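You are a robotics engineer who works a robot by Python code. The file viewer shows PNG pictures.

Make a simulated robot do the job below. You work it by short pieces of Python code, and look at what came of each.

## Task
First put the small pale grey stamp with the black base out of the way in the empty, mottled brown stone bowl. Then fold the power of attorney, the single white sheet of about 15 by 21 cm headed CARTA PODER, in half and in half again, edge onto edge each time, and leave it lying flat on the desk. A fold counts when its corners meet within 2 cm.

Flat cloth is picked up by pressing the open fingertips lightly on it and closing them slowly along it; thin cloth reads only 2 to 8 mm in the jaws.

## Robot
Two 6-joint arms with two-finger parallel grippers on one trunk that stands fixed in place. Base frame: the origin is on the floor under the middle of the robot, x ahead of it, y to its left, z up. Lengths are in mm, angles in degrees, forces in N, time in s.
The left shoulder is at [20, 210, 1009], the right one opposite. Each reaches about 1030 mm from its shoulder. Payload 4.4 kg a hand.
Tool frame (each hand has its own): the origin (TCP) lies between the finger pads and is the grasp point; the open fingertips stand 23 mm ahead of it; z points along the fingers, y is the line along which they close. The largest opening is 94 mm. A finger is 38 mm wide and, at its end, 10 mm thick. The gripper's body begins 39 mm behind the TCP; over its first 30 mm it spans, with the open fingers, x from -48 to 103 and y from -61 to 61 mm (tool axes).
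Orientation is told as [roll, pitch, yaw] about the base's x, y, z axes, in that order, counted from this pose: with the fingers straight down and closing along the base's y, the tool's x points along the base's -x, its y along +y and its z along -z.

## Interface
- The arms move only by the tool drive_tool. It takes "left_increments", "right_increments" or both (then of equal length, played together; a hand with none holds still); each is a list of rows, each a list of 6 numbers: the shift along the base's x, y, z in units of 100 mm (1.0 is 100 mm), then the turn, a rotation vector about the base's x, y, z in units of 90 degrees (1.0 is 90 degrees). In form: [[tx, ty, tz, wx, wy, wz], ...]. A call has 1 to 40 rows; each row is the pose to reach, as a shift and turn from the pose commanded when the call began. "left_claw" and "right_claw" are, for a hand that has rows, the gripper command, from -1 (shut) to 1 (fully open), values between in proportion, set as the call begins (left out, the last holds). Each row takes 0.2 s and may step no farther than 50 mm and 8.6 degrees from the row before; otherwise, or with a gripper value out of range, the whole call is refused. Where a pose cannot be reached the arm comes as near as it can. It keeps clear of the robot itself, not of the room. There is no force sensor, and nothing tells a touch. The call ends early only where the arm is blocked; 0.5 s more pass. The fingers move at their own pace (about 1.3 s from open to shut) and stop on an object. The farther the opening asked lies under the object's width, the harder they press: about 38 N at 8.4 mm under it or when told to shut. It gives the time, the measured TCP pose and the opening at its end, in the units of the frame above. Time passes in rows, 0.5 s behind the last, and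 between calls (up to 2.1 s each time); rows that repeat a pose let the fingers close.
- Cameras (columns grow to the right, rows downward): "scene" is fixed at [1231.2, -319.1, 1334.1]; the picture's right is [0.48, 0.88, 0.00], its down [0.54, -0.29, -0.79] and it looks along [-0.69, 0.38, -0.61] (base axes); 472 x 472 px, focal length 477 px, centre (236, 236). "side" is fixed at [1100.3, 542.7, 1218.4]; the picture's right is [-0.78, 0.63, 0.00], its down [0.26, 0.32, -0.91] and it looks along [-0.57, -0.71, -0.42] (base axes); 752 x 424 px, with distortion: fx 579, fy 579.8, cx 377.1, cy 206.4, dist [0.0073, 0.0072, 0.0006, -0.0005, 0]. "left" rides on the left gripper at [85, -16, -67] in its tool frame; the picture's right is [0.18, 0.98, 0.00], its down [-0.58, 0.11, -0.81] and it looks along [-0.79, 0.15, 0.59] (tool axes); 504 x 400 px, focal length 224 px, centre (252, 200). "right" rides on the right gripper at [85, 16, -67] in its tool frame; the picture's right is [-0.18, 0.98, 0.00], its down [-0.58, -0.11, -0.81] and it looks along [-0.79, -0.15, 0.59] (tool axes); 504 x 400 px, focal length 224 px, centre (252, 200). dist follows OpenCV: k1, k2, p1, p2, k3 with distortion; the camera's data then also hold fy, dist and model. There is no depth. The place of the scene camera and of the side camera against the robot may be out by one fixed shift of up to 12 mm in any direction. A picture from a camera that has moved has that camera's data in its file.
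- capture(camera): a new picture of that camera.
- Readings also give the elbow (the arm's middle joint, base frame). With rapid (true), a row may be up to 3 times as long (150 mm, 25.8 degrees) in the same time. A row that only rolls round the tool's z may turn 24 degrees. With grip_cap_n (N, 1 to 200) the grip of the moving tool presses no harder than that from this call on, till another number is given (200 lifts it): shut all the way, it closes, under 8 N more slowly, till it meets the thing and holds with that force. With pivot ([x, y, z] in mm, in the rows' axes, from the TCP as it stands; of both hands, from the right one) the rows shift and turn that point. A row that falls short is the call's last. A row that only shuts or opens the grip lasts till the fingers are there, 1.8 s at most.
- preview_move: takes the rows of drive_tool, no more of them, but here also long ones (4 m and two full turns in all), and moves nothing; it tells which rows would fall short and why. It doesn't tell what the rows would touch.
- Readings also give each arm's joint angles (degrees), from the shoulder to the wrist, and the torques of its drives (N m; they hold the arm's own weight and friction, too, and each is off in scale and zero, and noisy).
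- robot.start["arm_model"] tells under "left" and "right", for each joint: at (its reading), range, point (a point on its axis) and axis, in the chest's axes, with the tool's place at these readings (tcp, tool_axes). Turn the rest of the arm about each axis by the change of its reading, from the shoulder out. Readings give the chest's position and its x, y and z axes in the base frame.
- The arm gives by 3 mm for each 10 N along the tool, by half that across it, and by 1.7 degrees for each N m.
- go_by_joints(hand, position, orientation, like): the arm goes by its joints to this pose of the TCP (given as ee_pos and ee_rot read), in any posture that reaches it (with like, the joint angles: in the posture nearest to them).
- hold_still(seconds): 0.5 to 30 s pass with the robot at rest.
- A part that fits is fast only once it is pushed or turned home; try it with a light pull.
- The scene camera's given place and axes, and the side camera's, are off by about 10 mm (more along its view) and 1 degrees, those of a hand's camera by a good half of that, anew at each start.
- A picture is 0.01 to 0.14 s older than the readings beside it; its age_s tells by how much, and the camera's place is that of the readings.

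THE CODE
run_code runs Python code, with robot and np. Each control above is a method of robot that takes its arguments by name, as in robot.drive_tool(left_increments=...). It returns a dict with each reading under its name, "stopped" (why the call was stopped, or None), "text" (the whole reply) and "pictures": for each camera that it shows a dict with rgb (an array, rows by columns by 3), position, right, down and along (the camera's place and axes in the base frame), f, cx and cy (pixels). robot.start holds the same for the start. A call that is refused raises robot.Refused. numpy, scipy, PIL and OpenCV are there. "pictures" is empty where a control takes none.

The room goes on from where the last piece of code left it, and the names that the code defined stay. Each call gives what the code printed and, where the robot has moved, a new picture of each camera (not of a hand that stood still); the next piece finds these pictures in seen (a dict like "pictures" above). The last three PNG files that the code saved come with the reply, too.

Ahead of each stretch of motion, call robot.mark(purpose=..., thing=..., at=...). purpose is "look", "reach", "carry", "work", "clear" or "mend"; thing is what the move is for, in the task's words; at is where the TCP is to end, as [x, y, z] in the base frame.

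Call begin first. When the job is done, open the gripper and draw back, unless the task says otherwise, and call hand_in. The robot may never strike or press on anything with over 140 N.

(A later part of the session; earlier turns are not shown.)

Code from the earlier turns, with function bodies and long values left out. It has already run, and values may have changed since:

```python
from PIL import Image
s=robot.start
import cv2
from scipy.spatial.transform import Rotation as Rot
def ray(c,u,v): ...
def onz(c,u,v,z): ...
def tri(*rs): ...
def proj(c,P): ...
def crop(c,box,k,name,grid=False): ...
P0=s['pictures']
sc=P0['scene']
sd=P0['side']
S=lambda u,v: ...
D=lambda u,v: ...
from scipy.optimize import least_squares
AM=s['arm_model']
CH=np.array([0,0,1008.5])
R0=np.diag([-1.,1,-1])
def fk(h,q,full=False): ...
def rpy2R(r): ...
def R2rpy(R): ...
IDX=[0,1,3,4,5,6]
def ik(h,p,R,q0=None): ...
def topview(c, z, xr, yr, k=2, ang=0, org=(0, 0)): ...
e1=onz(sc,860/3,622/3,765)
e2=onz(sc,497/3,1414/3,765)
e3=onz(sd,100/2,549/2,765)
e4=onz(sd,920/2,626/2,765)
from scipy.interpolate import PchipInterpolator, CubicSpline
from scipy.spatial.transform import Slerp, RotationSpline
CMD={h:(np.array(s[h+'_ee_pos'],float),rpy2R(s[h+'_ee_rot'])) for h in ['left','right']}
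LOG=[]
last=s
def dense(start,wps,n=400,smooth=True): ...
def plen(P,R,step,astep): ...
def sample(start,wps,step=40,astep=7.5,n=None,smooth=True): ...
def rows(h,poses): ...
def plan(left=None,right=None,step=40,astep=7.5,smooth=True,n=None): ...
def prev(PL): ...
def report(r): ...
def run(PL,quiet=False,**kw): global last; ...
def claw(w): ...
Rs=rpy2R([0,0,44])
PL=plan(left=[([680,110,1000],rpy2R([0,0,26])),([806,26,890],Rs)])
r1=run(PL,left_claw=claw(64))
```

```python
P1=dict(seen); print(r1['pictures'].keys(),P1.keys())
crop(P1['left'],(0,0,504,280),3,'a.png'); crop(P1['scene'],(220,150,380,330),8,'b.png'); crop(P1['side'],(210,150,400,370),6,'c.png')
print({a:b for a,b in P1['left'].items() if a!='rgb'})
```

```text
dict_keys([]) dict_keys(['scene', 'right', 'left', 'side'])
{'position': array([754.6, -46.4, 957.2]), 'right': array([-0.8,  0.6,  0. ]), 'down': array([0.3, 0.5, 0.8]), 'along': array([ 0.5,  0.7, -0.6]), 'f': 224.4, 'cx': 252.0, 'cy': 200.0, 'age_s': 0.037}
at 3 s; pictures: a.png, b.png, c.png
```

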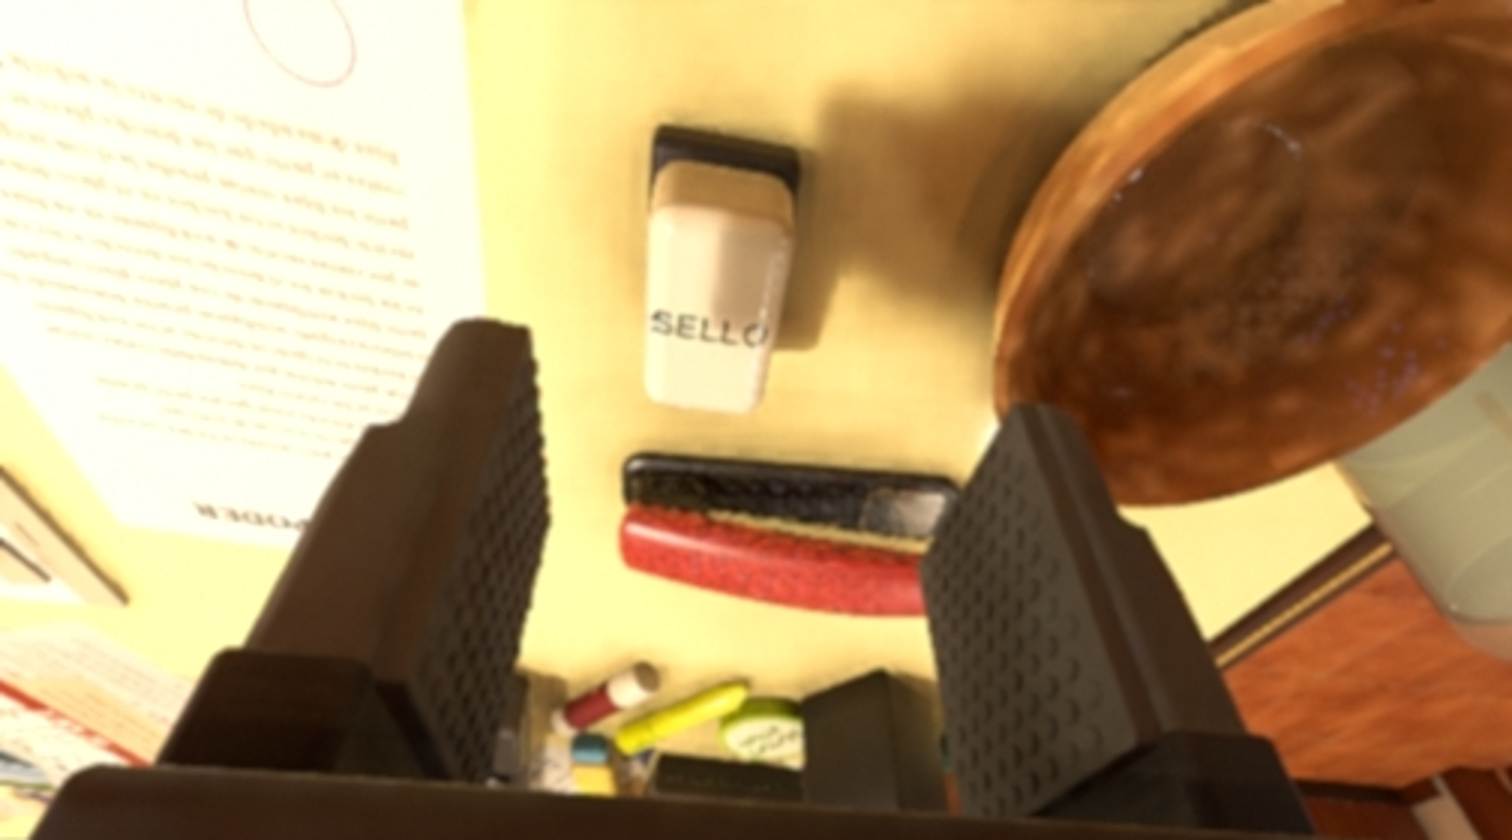

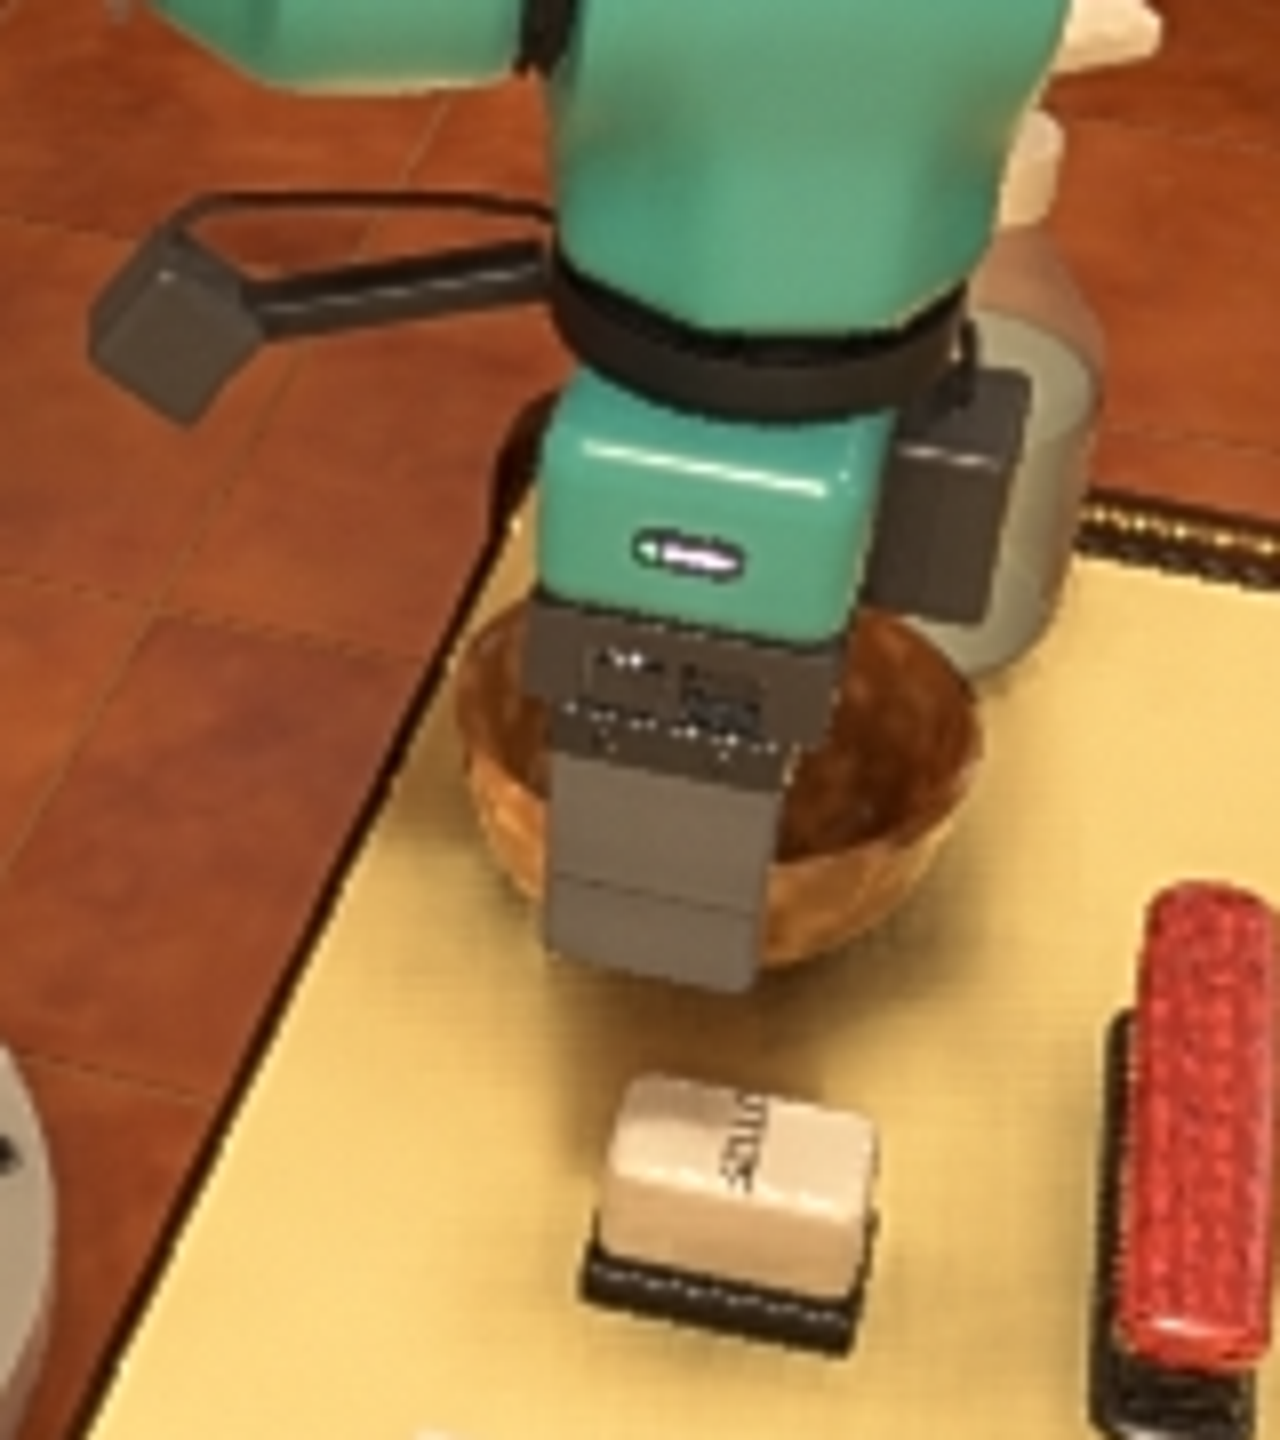

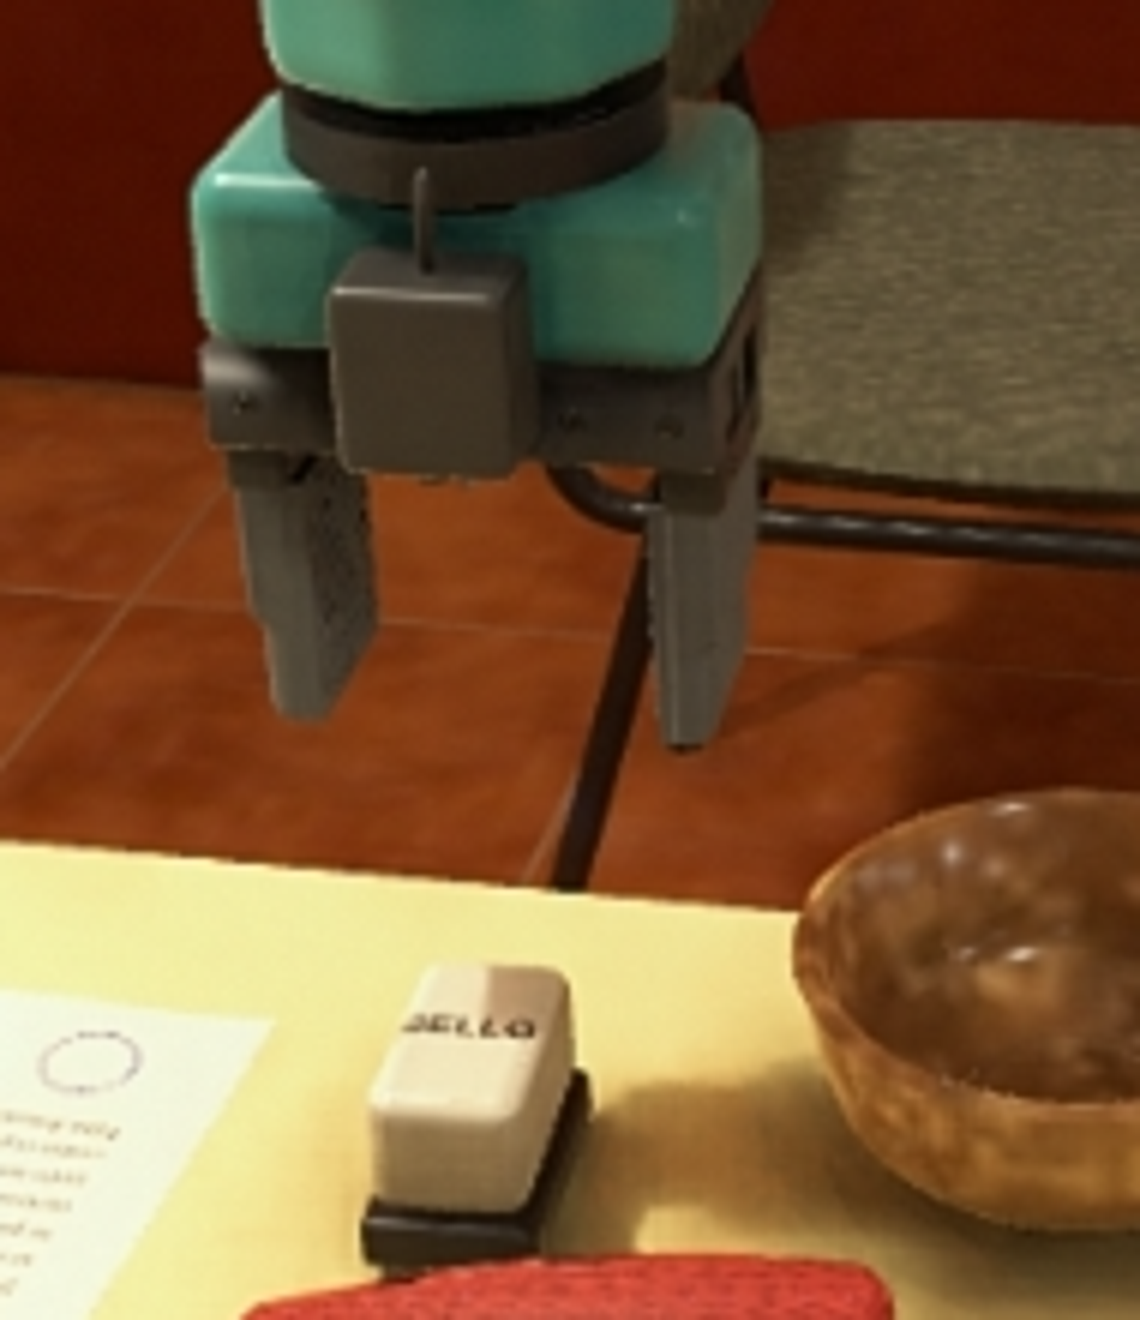

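```python
a=Image.fromarray(sc['rgb']).crop((0,30,120,130)).resize((720,600),Image.BICUBIC)
b=Image.fromarray(sc['rgb']).crop((270,10,390,110)).resize((720,600),Image.BICUBIC)
c=Image.fromarray(sd['rgb']).crop((300,0,420,100)).resize((720,600),Image.BICUBIC)
d=Image.fromarray(sd['rgb']).crop((560,90,720,190)).resize((960,600),Image.BICUBIC)
M=Image.new('RGB',(1680,1200)); M.paste(a,(0,0));M.paste(b,(720,0));M.paste(c,(0,600));M.paste(d,(720,600)); M.save('a.png')
crop(P0['left'],(80,0,400,280),5,'b.png')
crop(P0['right'],(180,60,504,280),5,'c.png')
```

```text
at 3 s; pictures: a.png, b.png, c.png
```

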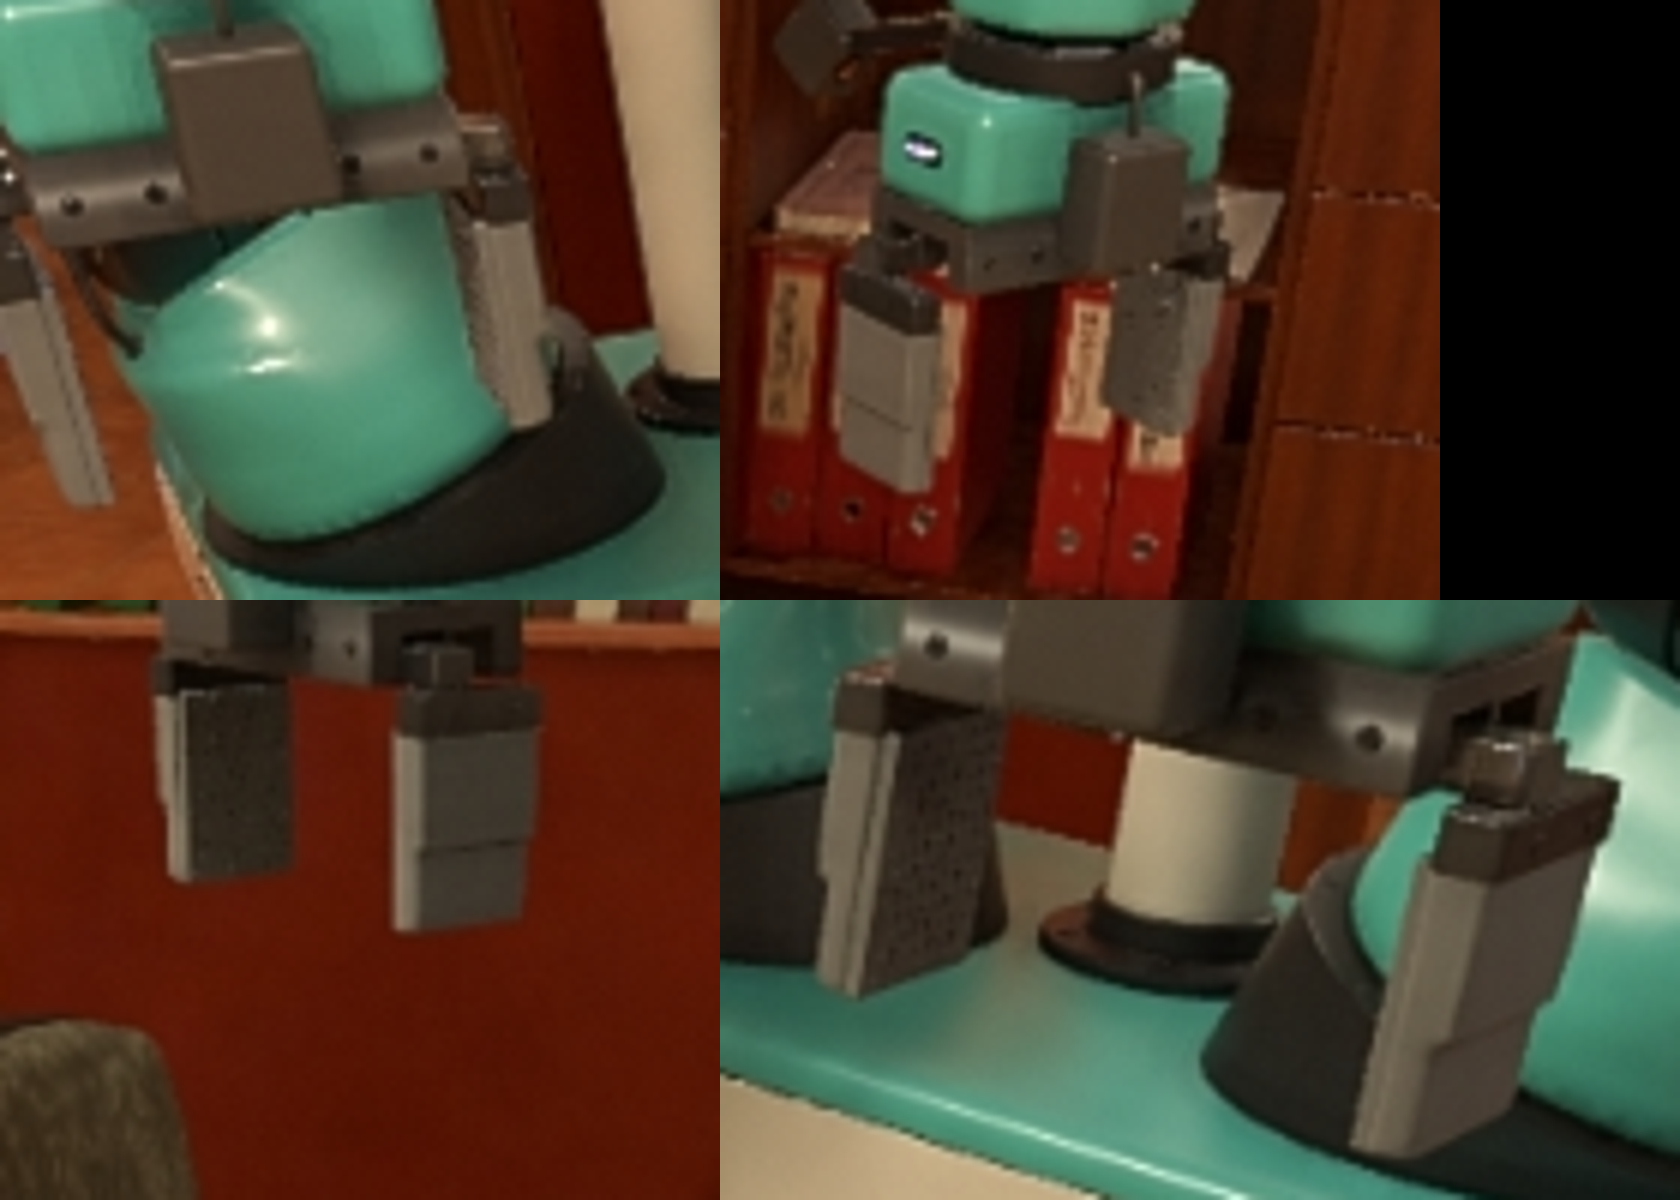

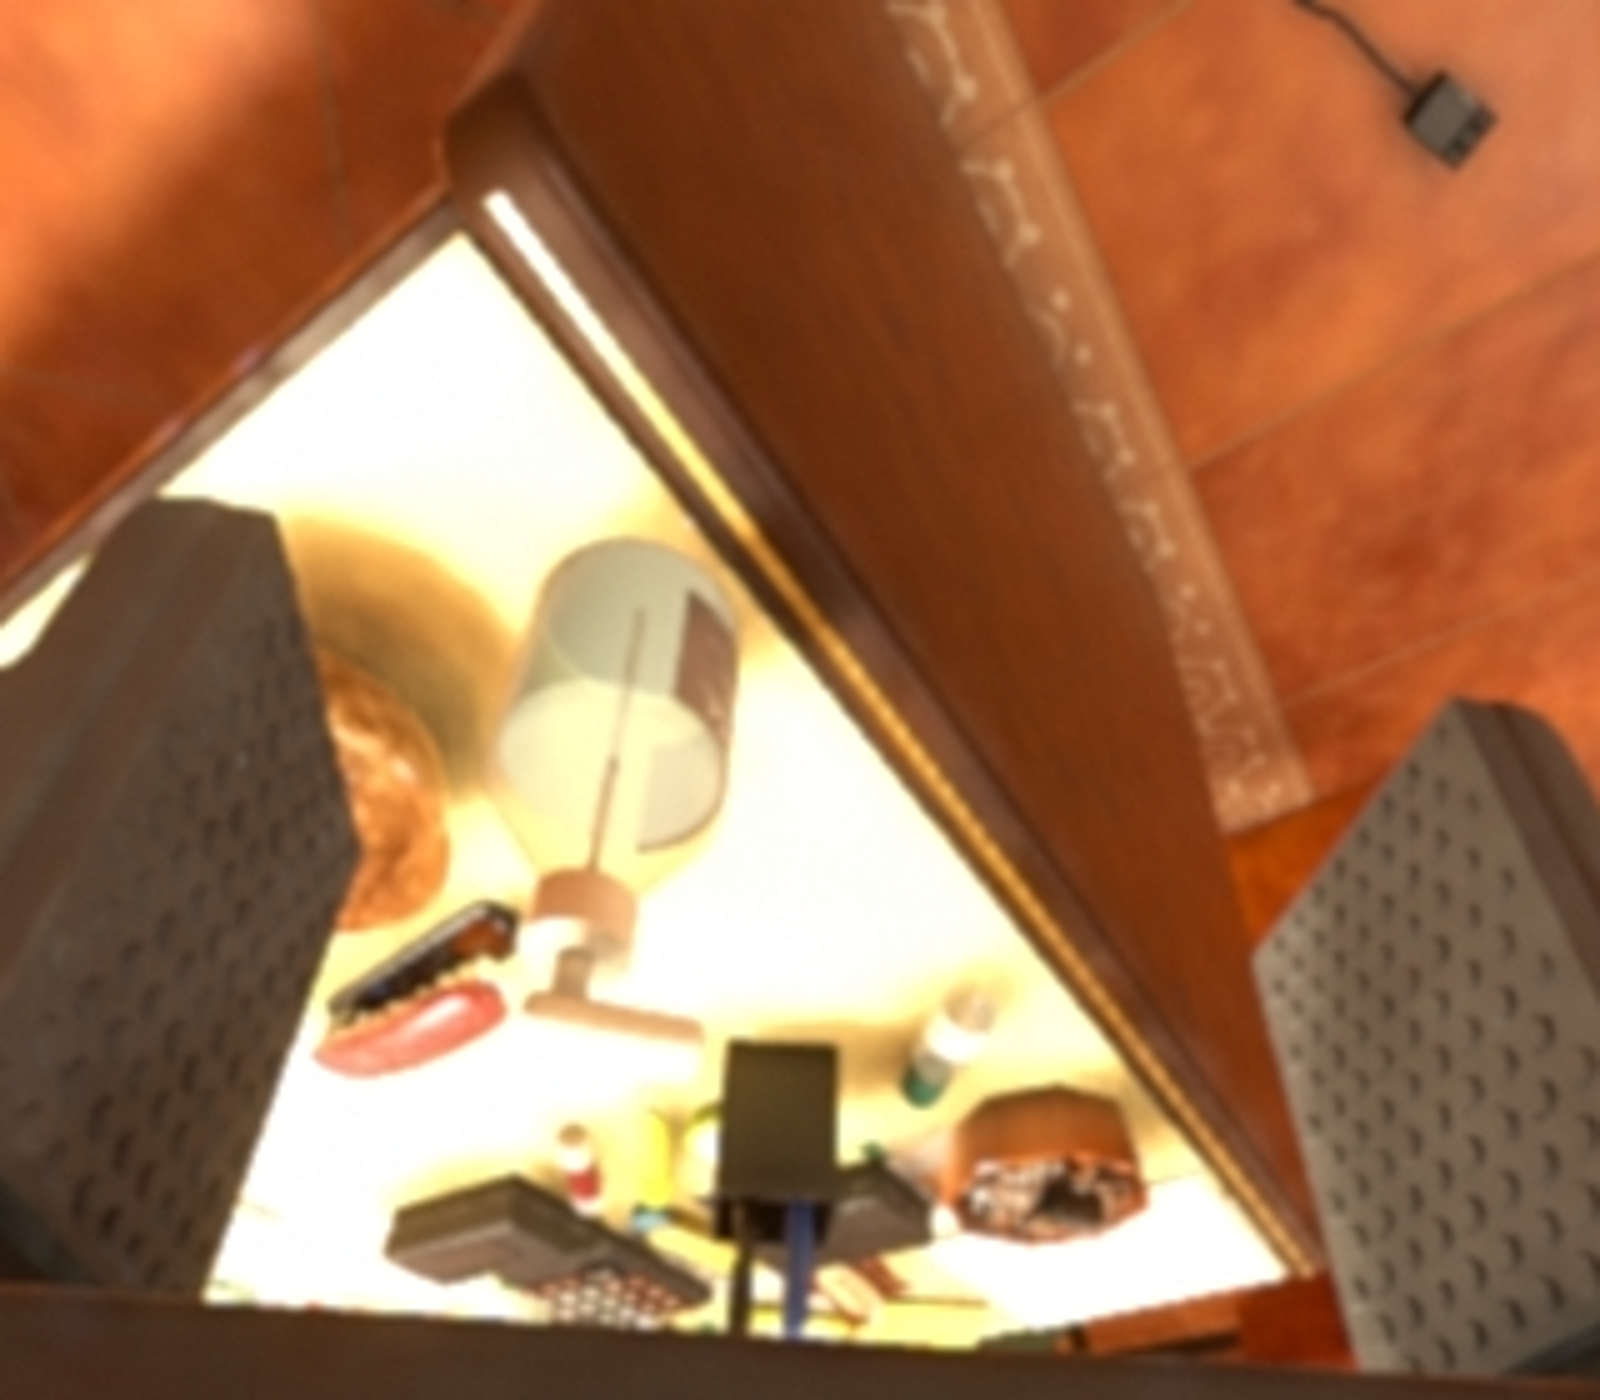

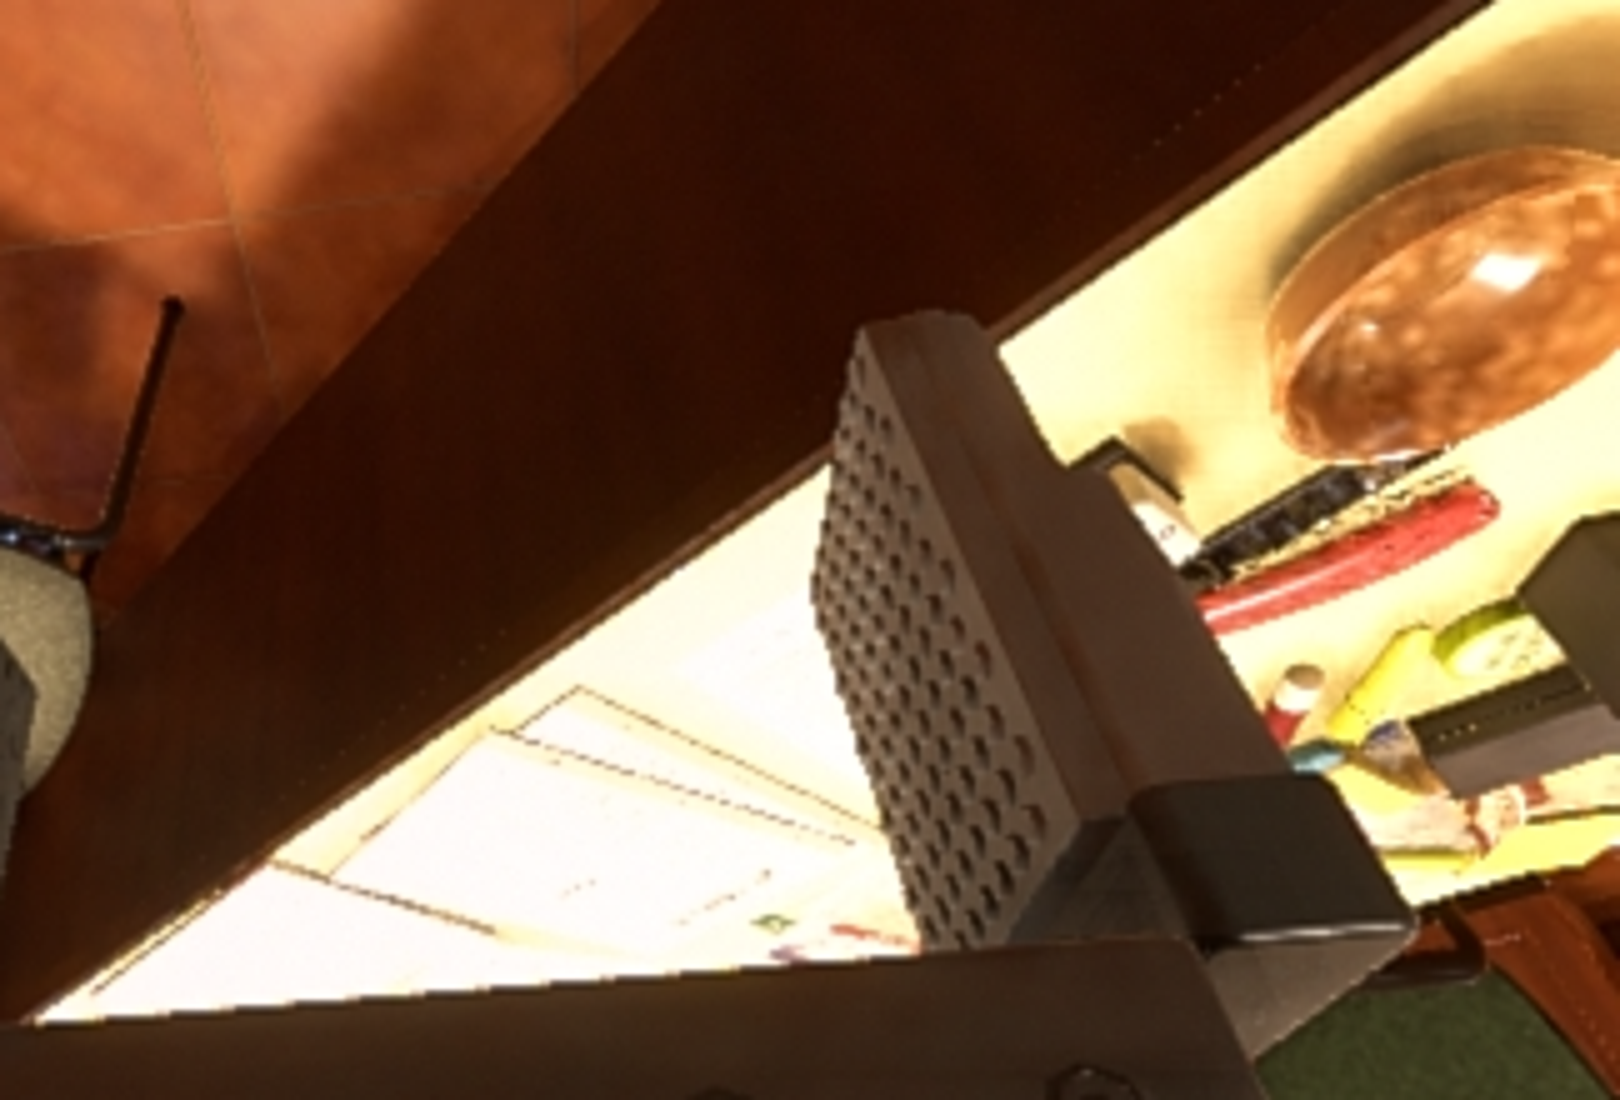

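```python
def pose(r,h): return np.array(r[h+'_ee_pos'],float),rpy2R(r[h+'_ee_rot'])
CAL={k:np.zeros(6) for k in ['scene','side','left','right']}
def fix(c,name,x=None):
    x=CAL[name] if x is None else x
    A=np.array([c['right'],c['down'],c['along']],float).T
    A2=A@Rot.from_rotvec(np.radians(x[3:])).as_matrix()
    d=dict(c); d['position']=np.array(c['position'])+A@x[:3]; d['right'],d['down'],d['along']=A2.T
    return d
# tool observations: (camname, cam, reading, hand, finger sign, xsign, depth from inner face, (u,v))
TO=[]
def to(cn,c,r,h,fs,xs,dy,uv): TO.append((cn,c,pose(r,h),r[h+'_grip_width'],fs,xs,dy,uv))
to('scene',sc,s,'right',-1,-1,5,(93/6,30+505/6)); to('scene',sc,s,'right',1,-1,5,(531/6,30+426/6))
to('scene',sc,s,'left',-1,-1,5,(270+(916-720)/6,10+492/6)); to('scene',sc,s,'left',1,-1,5,(270+(1178-720)/6,10+434/6)); to('scene',sc,s,'left',-1,1,10,(270+(838-720)/6,10+458/6))
to('side',sd,s,'right',-1,-1,5,(300+179/6,(881-600)/6)); to('side',sd,s,'right',1,-1,5,(300+405/6,(932-600)/6)); to('side',sd,s,'right',1,1,10,(300+522/6,(917-600)/6)); to('side',sd,s,'right',-1,1,0,(300+294/6,(868-600)/6))
to('side',sd,s,'left',-1,-1,5,(560+(839-720)/6,90+(991-600)/6)); to('side',sd,s,'left',1,-1,5,(560+(1373-720)/6,90+(1153-600)/6)); to('side',sd,s,'left',1,1,10,(560+(1510-720)/6,90+(1113-600)/6))
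to('scene',sc,r1,'left',-1,1,10,(220+544/8,150+958/8)); to('scene',sc,r1,'left',-1,-1,10,(220+754/8,150+996/8))
to('side',sd,r1,'left',-1,-1,5,(210+300/6,150+720/6)); to('side',sd,r1,'left',1,-1,5,(210+682/6,150+749/6))
L0=P0['left'];L1=P1['left'];Rr0=P0['right']
to('left',L0,s,'left',-1,1,0,(80+272/5,513/5)); to('left',L0,s,'left',-1,-1,0,(80+360/5,860/5)); to('left',L0,s,'left',1,1,0,(80+1452/5,697/5)); to('left',L0,s,'left',1,-1,0,(80+1254/5,962/5))
to('left',L1,r1,'left',-1,1,0,(528/3,325/3)); to('left',L1,r1,'left',-1,-1,0,(550/3,520/3)); to('left',L1,r1,'left',1,1,0,(1013/3,404/3)); to('left',L1,r1,'left',1,-1,0,(922/3,565/3))
to('right',Rr0,s,'right',1,1,0,(180+862/5,60+325/5)); to('right',Rr0,s,'right',1,-1,0,(180+812/5,60+600/5)); to('right',Rr0,s,'right',-1,1,0,(160,157.5)); to('right',Rr0,s,'right',-1,-1,0,(185,199))
# landmarks: name -> (on desk?, obs)
LM={'A':(1,[('scene',sc,(230+297/7,320+60/7)),('side',sd,(210+275/6,150+1019/6))]),
'B':(1,[('scene',sc,(230+60/7,320+618/7)),('side',sd,(303/2,617/2)),('right',Rr0,(180+672/5,60+668/5))]),
'C':(1,[('scene',sc,(230+1194/7,320+1018/7)),('left',L1,(120/3,523/3))]),
'D':(1,[('scene',sc,(230+1274/7,320+350/7))]),
'circ':(1,[('scene',sc,(230+343/7,320+203/7)),('side',sd,(210+90/6,150+1062/6))]),
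'sello':(0,[('scene',sc,(220+743/8,150+1140/8)),('side',sd,(210+471/6,150+1027/6)),('left',L1,(709/3,329/3))]),
'corner':(1,[('scene',sc,(230+408/7,200+46/7)),('left',L0,(80+461/5,232/5))]),
}
def bundle(pr=True):
    names=list(LM); X0=[]
    for n in names:
        o=LM[n][1]
        X0.append(onz(o[0][1],*o[0][2],768) if LM[n][0] else tri(*[ray(c,*uv) for _,c,uv in o])[0])
    def f(x):
        cal={k:x[6*i:6*i+6] for i,k in enumerate(CAL)}; zd,hw=x[24:26]; X=x[26:].reshape(-1,3); r=[]
        for k in cal: r+=list(cal[k]/(np.array([9,9,12,1,1,1]) if k in('scene','side') else np.array([4,4,5,.6,.6,.6])))
        for cn,c,(p,R),w,fs,xs,dy,uv in TO:
            r+=list((proj(fix(c,cn,cal[cn]),p+R@np.array([xs*hw,fs*(w/2+dy),23]))[0]-uv)/(.6 if cn in('scene','side') else 1.5))
        for n,P in zip(names,X):
            for cn,c,uv in LM[n][1]: r+=list((proj(fix(c,cn,cal[cn]),P)[0]-uv)/(.5 if cn in('scene','side') else 1.))
            if LM[n][0]: r.append((P[2]-zd)/.3)
        Q=dict(zip(names,X))
        r+=[(np.linalg.norm(Q['A']-Q['C'])-np.linalg.norm(Q['B']-Q['D']))/.5,(np.linalg.norm(Q['A']-Q['B'])-np.linalg.norm(Q['C']-Q['D']))/.3,(np.linalg.norm(Q['A']-Q['D'])-np.linalg.norm(Q['C']-Q['B']))/.3]
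        return np.array(r)
    r=least_squares(f,np.r_[np.zeros(24),768,18,np.ravel(X0)])
    for i,k in enumerate(CAL): CAL[k]=r.x[6*i:6*i+6]
    Q=dict(zip(names,r.x[26:].reshape(-1,3))); cov=np.linalg.inv(r.jac.T@r.jac)
    if pr: print(CAL,'\nzd,hw',r.x[24:26],np.sqrt(cov[24,24]),'\n',Q,'\n',r.fun[24:],np.linalg.norm(Q['A']-Q['B']),np.linalg.norm(Q['A']-Q['D']))
    return r.x[24],Q
ZD,Q=bundle()
```

```text
{'scene': array([-11.2,   9. ,  -8.4,  -0.2,   0.3,  -0. ]), 'side': array([-5.5,  7.2, -3.7, -0. ,  0.5,  0. ]), 'left': array([ 0.7, -1.8, 20.8, -0.3, -0.6,  0.1]), 'right': array([-2.1, -5. ,  0.6, -0.2, -0.3,  0.5])} 
zd,hw [760.2  18.4] 0.7350580171659771 
 {'A': array([830.4, -43.8, 760.3]), 'B': array([ 925.7, -157.1,  760.2]), 'C': array([1086. ,  -22.4,  760.2]), 'D': array([990.8,  90.9, 760.2]), 'circ': array([868.2, -56. , 760.2]), 'sello': array([824.9,  32.7, 798.7]), 'corner': array([561.4, 165.6, 760.2])} 
 [ 0.7  0.4 -0.2 -0.5  0.5 -0.1 -0.2  0.4  0.4 -0.4 -0.2 -0.2 -0.4 -0.4 -0.2  0.4 -0.7  0.5  0.3  0.5  1.4  0.2 -0.7 -0.2 -0.1 -0.7 -1.9  0.2  0.3  0.6 -1.4
 -0.9  1.1 -2.3  1.2 -1.9  1.7 -1.6  1.2 -1.2 -0.1  2.3 -0.3  2.2 -2.1  1.2 -2.9  1.6  0.   0.5 -0.3 -0.1 -1.5 -0.8  2.1 -0.2  0.1  0.6 -0.   0.6  0.4  0.2
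  0.9  1.2 -0.7 -0.2  0.5 -0.   0.5  0.1 -0.3  0.1 -0.1 -0.4 -0.4 -0.1  0.2  0.   0.  -0.3 -0.1  0.1 -0.3 -0.3  0.1  0.1 -0.2  0.1 -0.3 -0.2  0.1 -0.1  0.
  0.1  0.2] 148.04135033405876 209.44635395263703
at 3 s; pictures: none, as the robot has not moved
```

```python
SC=fix(sc,'scene'); SD=fix(sd,'side'); LL=fix(L1,'left')
# stamp base bottom edge in scene
a=onz(SC,220+583/8,150+1300/8,760); b=onz(SC,220+850/8,150+1357/8,760); print(a,b,np.linalg.norm(b-a),np.degrees(np.arctan2(*(b-a)[[1,0]])))
a=onz(LL,657/3,126/3,760); b=onz(LL,798/3,146/3,760); print(a,b,np.linalg.norm(b-a),np.degrees(np.arctan2(*(b-a)[[1,0]]))-90)
# bowl rim (outer) points
rs=[(331,255),(400,172),(560,140),(700,175),(790,290),(720,385),(560,420),(400,370)]
rd=[(735,300),(810,185),(1020,127),(1220,190),(1305,305),(1220,415),(1020,462),(820,410)]
def f(x):
    r=[np.linalg.norm(onz(SC,230+u/7,200+v/7,x[2])[:2]-x[:2])-x[3] for u,v in rs]+[np.linalg.norm(onz(SD,220+u/6,260+v/6,x[2])[:2]-x[:2])-x[3] for u,v in rd]
    return r
r=least_squares(f,[720,100,810,55]); print(r.x,r.fun)
BOWL=r.x
print('bottle top',tri(ray(SC,1058/3,460/3),ray(SD,510,252.5)))
print('bowl floor',onz(SD,220+1015/6,260+425/6,766),onz(SD,220+920/6,260+420/6,766),onz(SD,220+1115/6,260+430/6,766))
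e1=onz(SC,230+408/7,200+46/7,760); e2=onz(SC,497/3,1414/3,760); print(e1,e2,np.degrees(np.arctan2(*(e1-e2)[[1,0]]))-90)
e3=onz(SD,100/2,549/2,760); e4=onz(SD,920/2,626/2,760); print(e3,e4,np.degrees(np.arctan2(*(e4-e3)[[1,0]]))-90)
```

```text
[816.9   3.6 760. ] [855.   41.7 760. ] 53.87158260593658 44.91805143984442
[818.5   2.8 760. ] [793.9  25.8 760. ] 33.61029375137853 46.9195725435691
[722.2  99.5 809.7  57.3] [ 0.3 -1.6 -0.5  1.3  0.1 -2.   0.2  0.9  0.  -0.7  2.3 -1.7  0.6  0.2  0.7 -0.1]
bottle top (array([663.9, 223. , 919. ]), [0.4, 0.4])
bowl floor [714.4  90.2 766. ] [728.9  76.3 766. ] [699.2 104.8 766. ]
[561.6 165.4 760. ] [ 956.2 -273.7  760. ] 41.940739506470834
[1011.2 -339.8  760. ] [609.8 114.4 760. ] 41.46437915803364
at 3 s; pictures: none, as the robot has not moved
```

```python
Rs=rpy2R([0,0,45.5])
robot.mark(purpose='reach',thing='small pale grey stamp',at=[824.5,33.5,800])
PL=plan(left=[([823,33,845],Rs),([824.5,33.8,800],Rs)],step=25)
run(PL)
r2=run({'left':[CMD['left']]},left_claw=-1,grip_cap_n=15)
```

```text
left [825.   33.6 801.1] rot [ 0.  -0.1 45.5] err [ 0.5 -0.2  1.1] [ 0.1 -0.1  0. ] w 63.8 
   q [-15.5, 78.9, 0.0, 43.0, -21.4, 65.2, 71.2] tau [-16.24, -39.38, 0.55, -9.58, -1.17, -0.24, 0.13]
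right [ 503.4 -246.9 1070.9] rot [ 0.1 -0.1  0. ] err [0. 0. 0.] [0. 0. 0.] w 94.1 
   q [-13.1, 15.4, 0.0, 117.7, -24.3, 54.2, 28.8] tau [-7.31, -13.9, -0.12, -6.8, -1.17, -0.06, -0.06]
stopped None t 4.8
left [825.   33.6 801.1] rot [ 0.  -0.2 45.4] err [ 0.5 -0.2  1.1] [ 0.1 -0.1 -0.1] w 0.1 
   q [-15.5, 78.9, 0.0, 43.1, -21.4, 65.2, 71.2] tau [-16.65, -38.98, 0.19, -10.12, -1.19, -0.35, 0.08]
right [ 503.4 -246.9 1070.9] rot [ 0.1 -0.1  0. ] err [0. 0. 0.] [0. 0. 0.] w 94.1 
   q [-13.1, 15.4, 0.0, 117.7, -24.3, 54.2, 28.8] tau [-6.07, -14.41, -0.19, -6.16, -1.24, 0.09, 0.08]
stopped None t 8.1
at 8 s; pictures: scene, left, side
```

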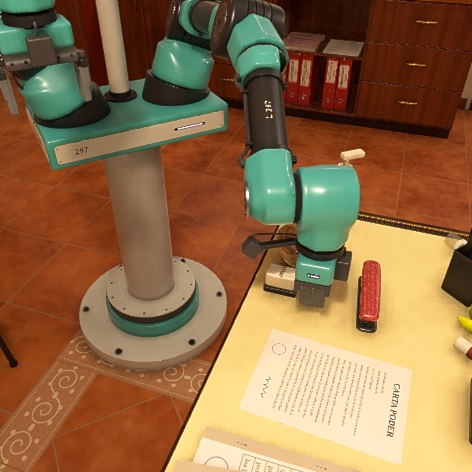

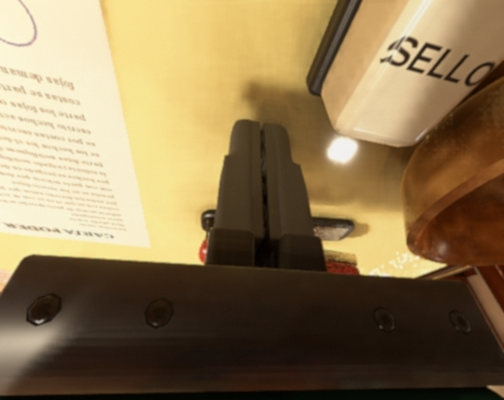

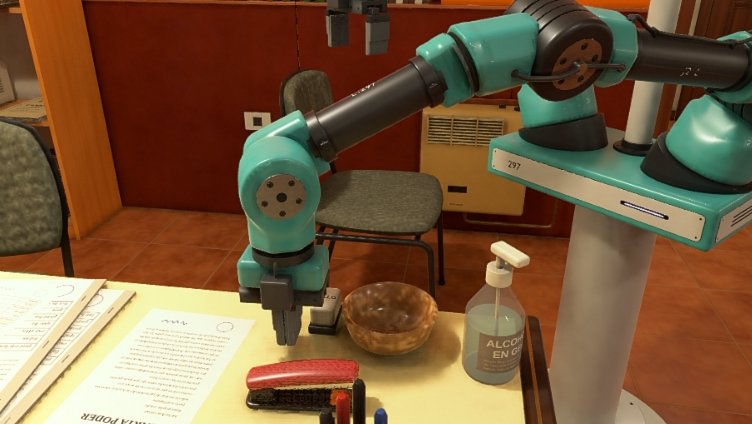

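```python
P2=dict(seen)
crop(P2['scene'],(240,220,360,330),10,'a.png'); crop(P2['side'],(260,260,450,370),8,'b.png'); crop(P2['left'],(230,0,504,270),4,'c.png')
print(LOG[-2]['text']); print(LOG[-1]['text'])
```

```text
time_s: 4.8
left_ee_pos: [825.0, 33.6, 801.1]
left_ee_rot: [0.0, -0.1, 45.5]
left_grip_width: 63.8
left_joint angles: [-15.5, 78.9, 0.0, 43.0, -21.4, 65.2, 71.2]
left_joint torques: [-16.24, -39.38, 0.55, -9.58, -1.17, -0.24, 0.13]
left_elbow: [468.4, 107.0, 1096.4]
right_ee_pos: [503.4, -246.9, 1070.9]
right_ee_rot: [0.1, -0.1, 0.0]
right_grip_width: 94.1
right_joint angles: [-13.1, 15.4, 0.0, 117.7, -24.3, 54.2, 28.8]
right_joint torques: [-7.31, -13.9, -0.12, -6.8, -1.17, -0.06, -0.06]
right_elbow: [181.6, -324.5, 1437.6]
left joints allow a turn about the tool's z of: [240.0, -100.0]
chest position: [0.5, -0.7, 1008.5]
chest axes: [[1.0, 0.0, 0.0], [0.0, 1.0, 0.0], [0.0, 0.0, 1.0]]
time_s: 8.1
left_ee_pos: [825.0, 33.6, 801.1]
left_ee_rot: [0.0, -0.2, 45.4]
left_grip_width: 0.1
left_joint angles: [-15.5, 78.9, 0.0, 43.1, -21.4, 65.2, 71.2]
left_joint torques: [-16.65, -38.98, 0.19, -10.12, -1.19, -0.35, 0.08]
left_elbow: [468.4, 107.0, 1096.4]
right_ee_pos: [503.4, -246.9, 1070.9]
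right_ee_rot: [0.1, -0.1, 0.0]
right_grip_width: 94.1
right_joint angles: [-13.1, 15.4, 0.0, 117.7, -24.3, 54.2, 28.8]
right_joint torques: [-6.07, -14.41, -0.19, -6.16, -1.24, 0.09, 0.08]
right_elbow: [181.6, -324.5, 1437.6]
left joints allow a turn about the tool's z of: [240.0, -100.0]
chest position: [0.5, -0.7, 1008.5]
chest axes: [[1.0, 0.0, 0.0], [0.0, 1.0, 0.0], [0.0, 0.0, 1.0]]
at 8 s; pictures: a.png, b.png, c.png
```

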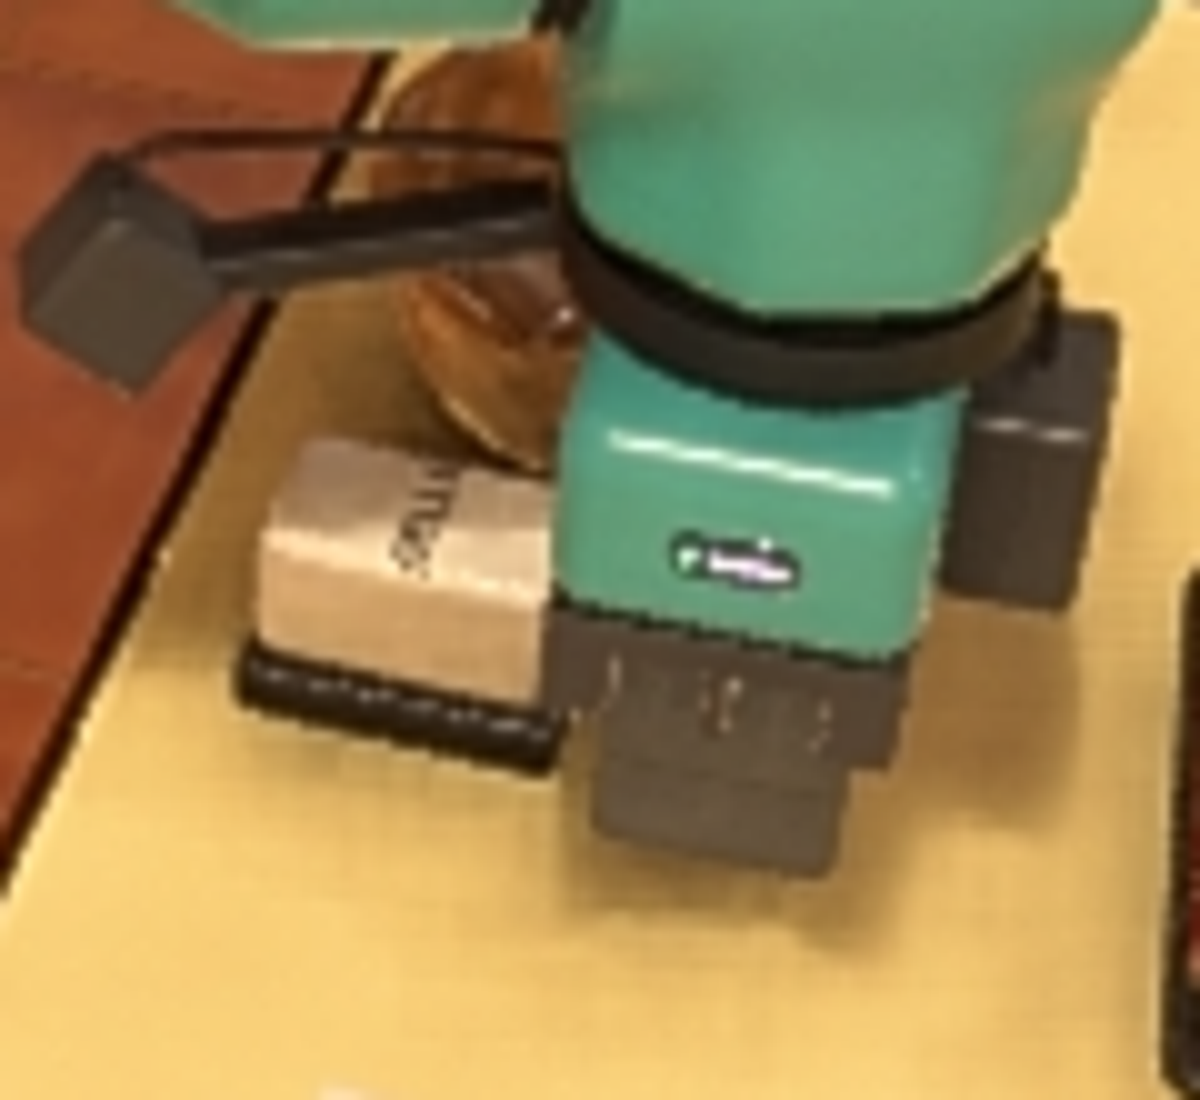

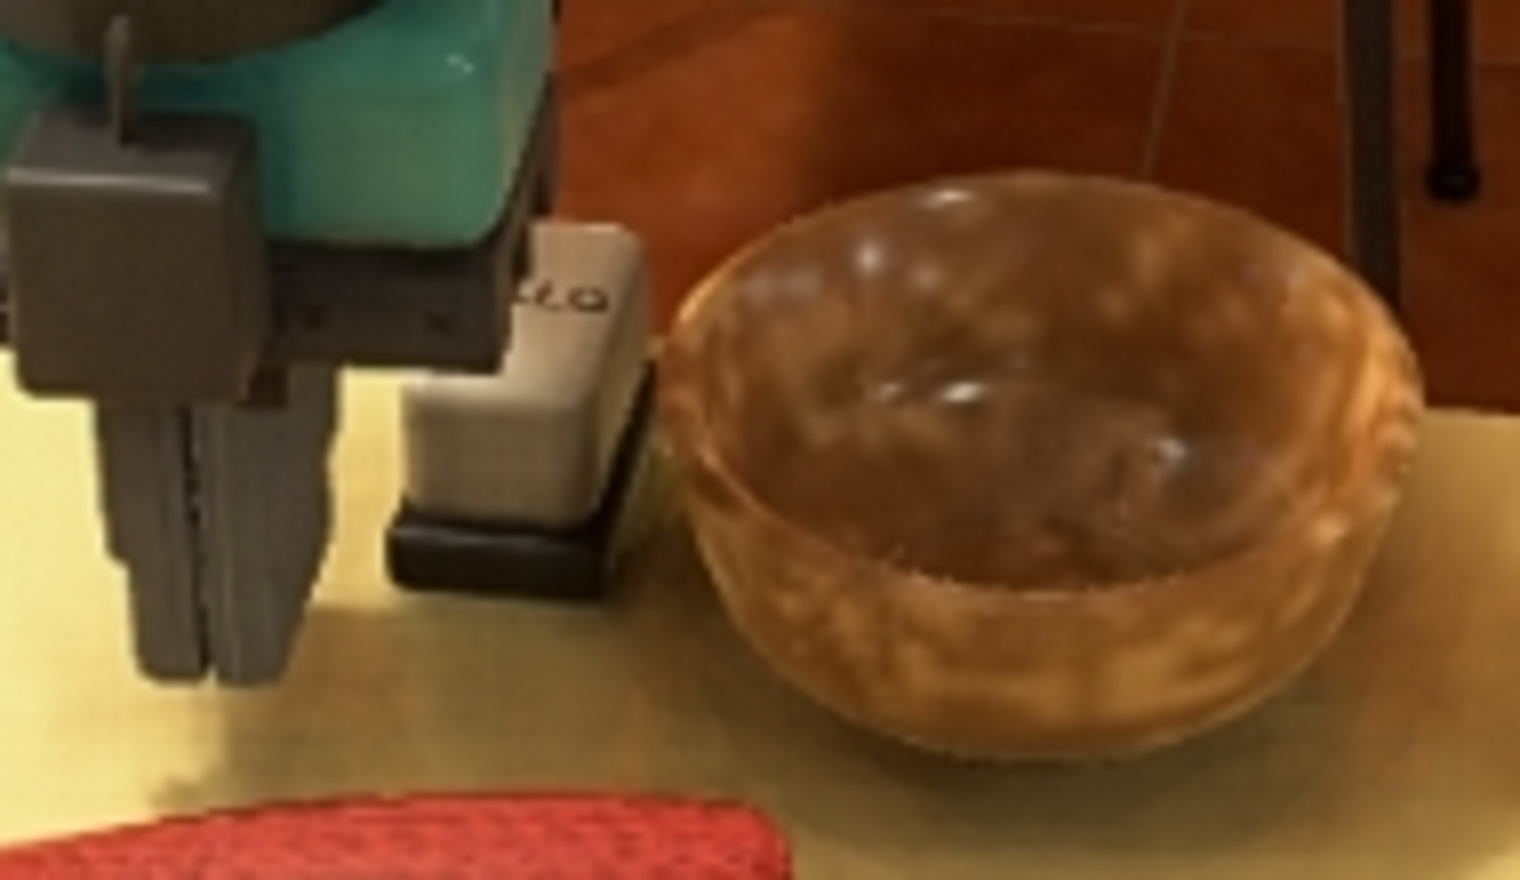

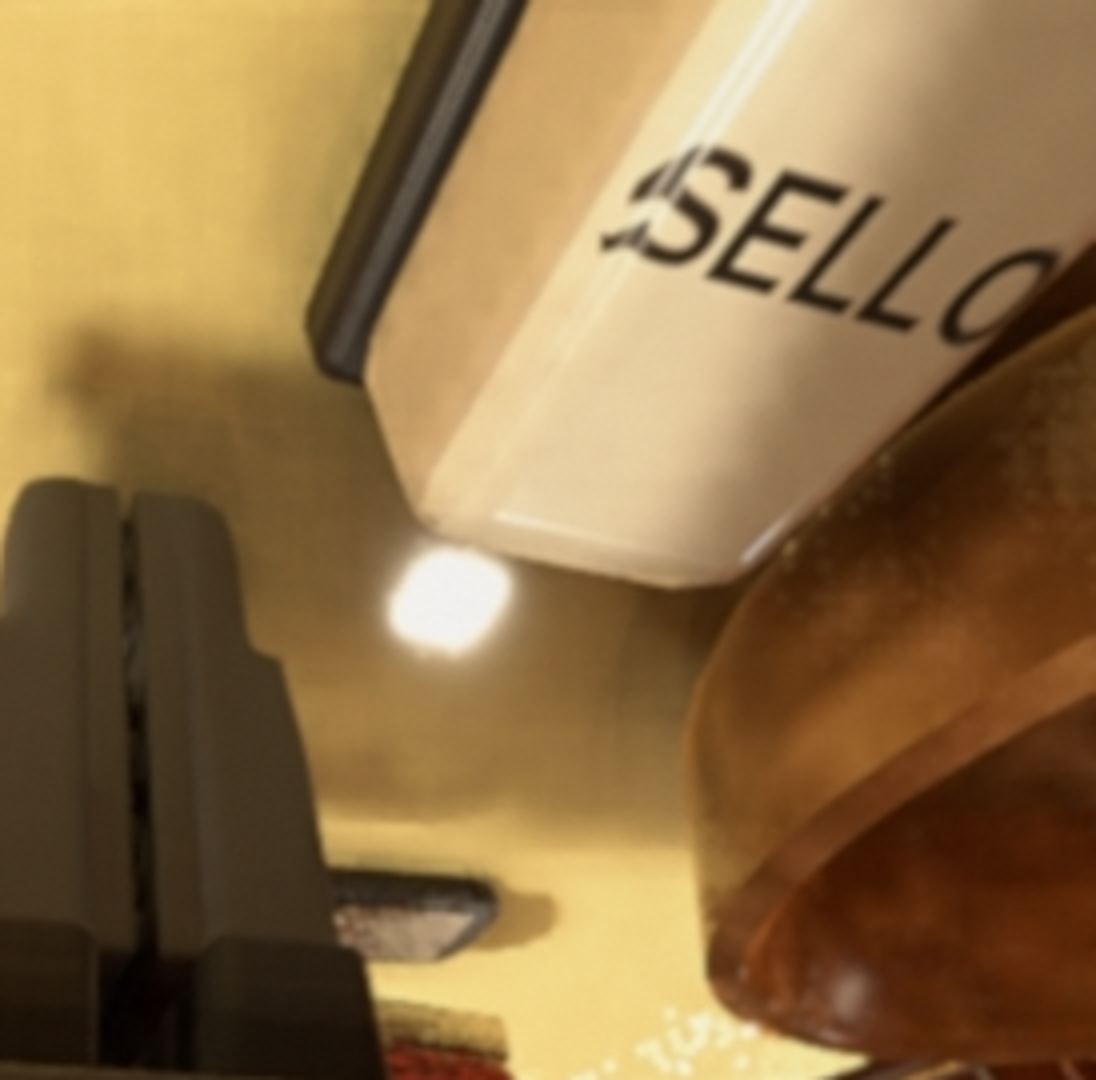

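```python
a=onz(SC,240+235/10,220+700/10,760); b=onz(SC,240+552/10,220+778/10,760); print(a,b,np.linalg.norm(b-a),np.degrees(np.arctan2(*(b-a)[[1,0]])))
c=onz(SD,260+388/8,260+585/8,760); d=onz(SD,260+607/8,260+599/8,760); print(c,d,np.linalg.norm(d-c))
L2=fix(P2['left'],'left')
print(onz(L2,230+850/4,255/4,798.7), onz(SC,240+432/10,220+520/10,798.7), onz(L2,230+308/4,325/4,760),onz(L2,230+435/4,0,760))
ctr=(a+b)/2+16.8*np.array([-np.sin(.794),np.cos(.794),0]); print(ctr,np.linalg.norm(ctr[:2]-BOWL[:2]))
```

```text
[750.1 -11.1 760. ] [791.3  25.7 760. ] 55.25081081764519 41.871743778686984
[791.9  22.9 760. ] [767.   47.9 760. ] 35.23053274296372
[762.   18.5 798.7] [762.6  17.7 798.7] [792.1  25.7 760. ] [773.5   7.5 760. ]
[758.7  19.1 760. ] 88.34887825577567
at 8 s; pictures: none, as the robot has not moved
```

```python
robot.mark(purpose='mend',thing='small pale grey stamp',at=[759.7,18.8,803])
Rg=rpy2R([0,0,-47])
PL=plan(left=[([820,31,842],rpy2R([0,0,40])),([790,22,858],rpy2R([0,0,0])),([759.7,18.5,845],Rg)],astep=8)
print(len(PL['left']))
r3=run(PL,left_claw=claw(74))
```

```text
14
left [760.5  17.6 846.4] rot [  0.1  -0.1 -47. ] err [ 0.8 -0.9  1.4] [-0.  -0.1  0. ] w 73.9 
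   q [-19.0, 65.9, 0.0, 67.9, -23.5, 55.1, -13.1] tau [-13.84, -35.42, 0.02, -8.39, -1.1, -0.22, 0.09]
right [ 503.4 -246.9 1070.9] rot [ 0.1 -0.1  0. ] err [0. 0. 0.] [0. 0. 0.] w 94.1 
   q [-13.1, 15.4, 0.0, 117.7, -24.3, 54.2, 28.8] tau [-6.69, -14.29, -0.39, -6.76, -1.18, 0.07, 0.04]
stopped None t 11.2
at 11 s; pictures: scene, left, side
```

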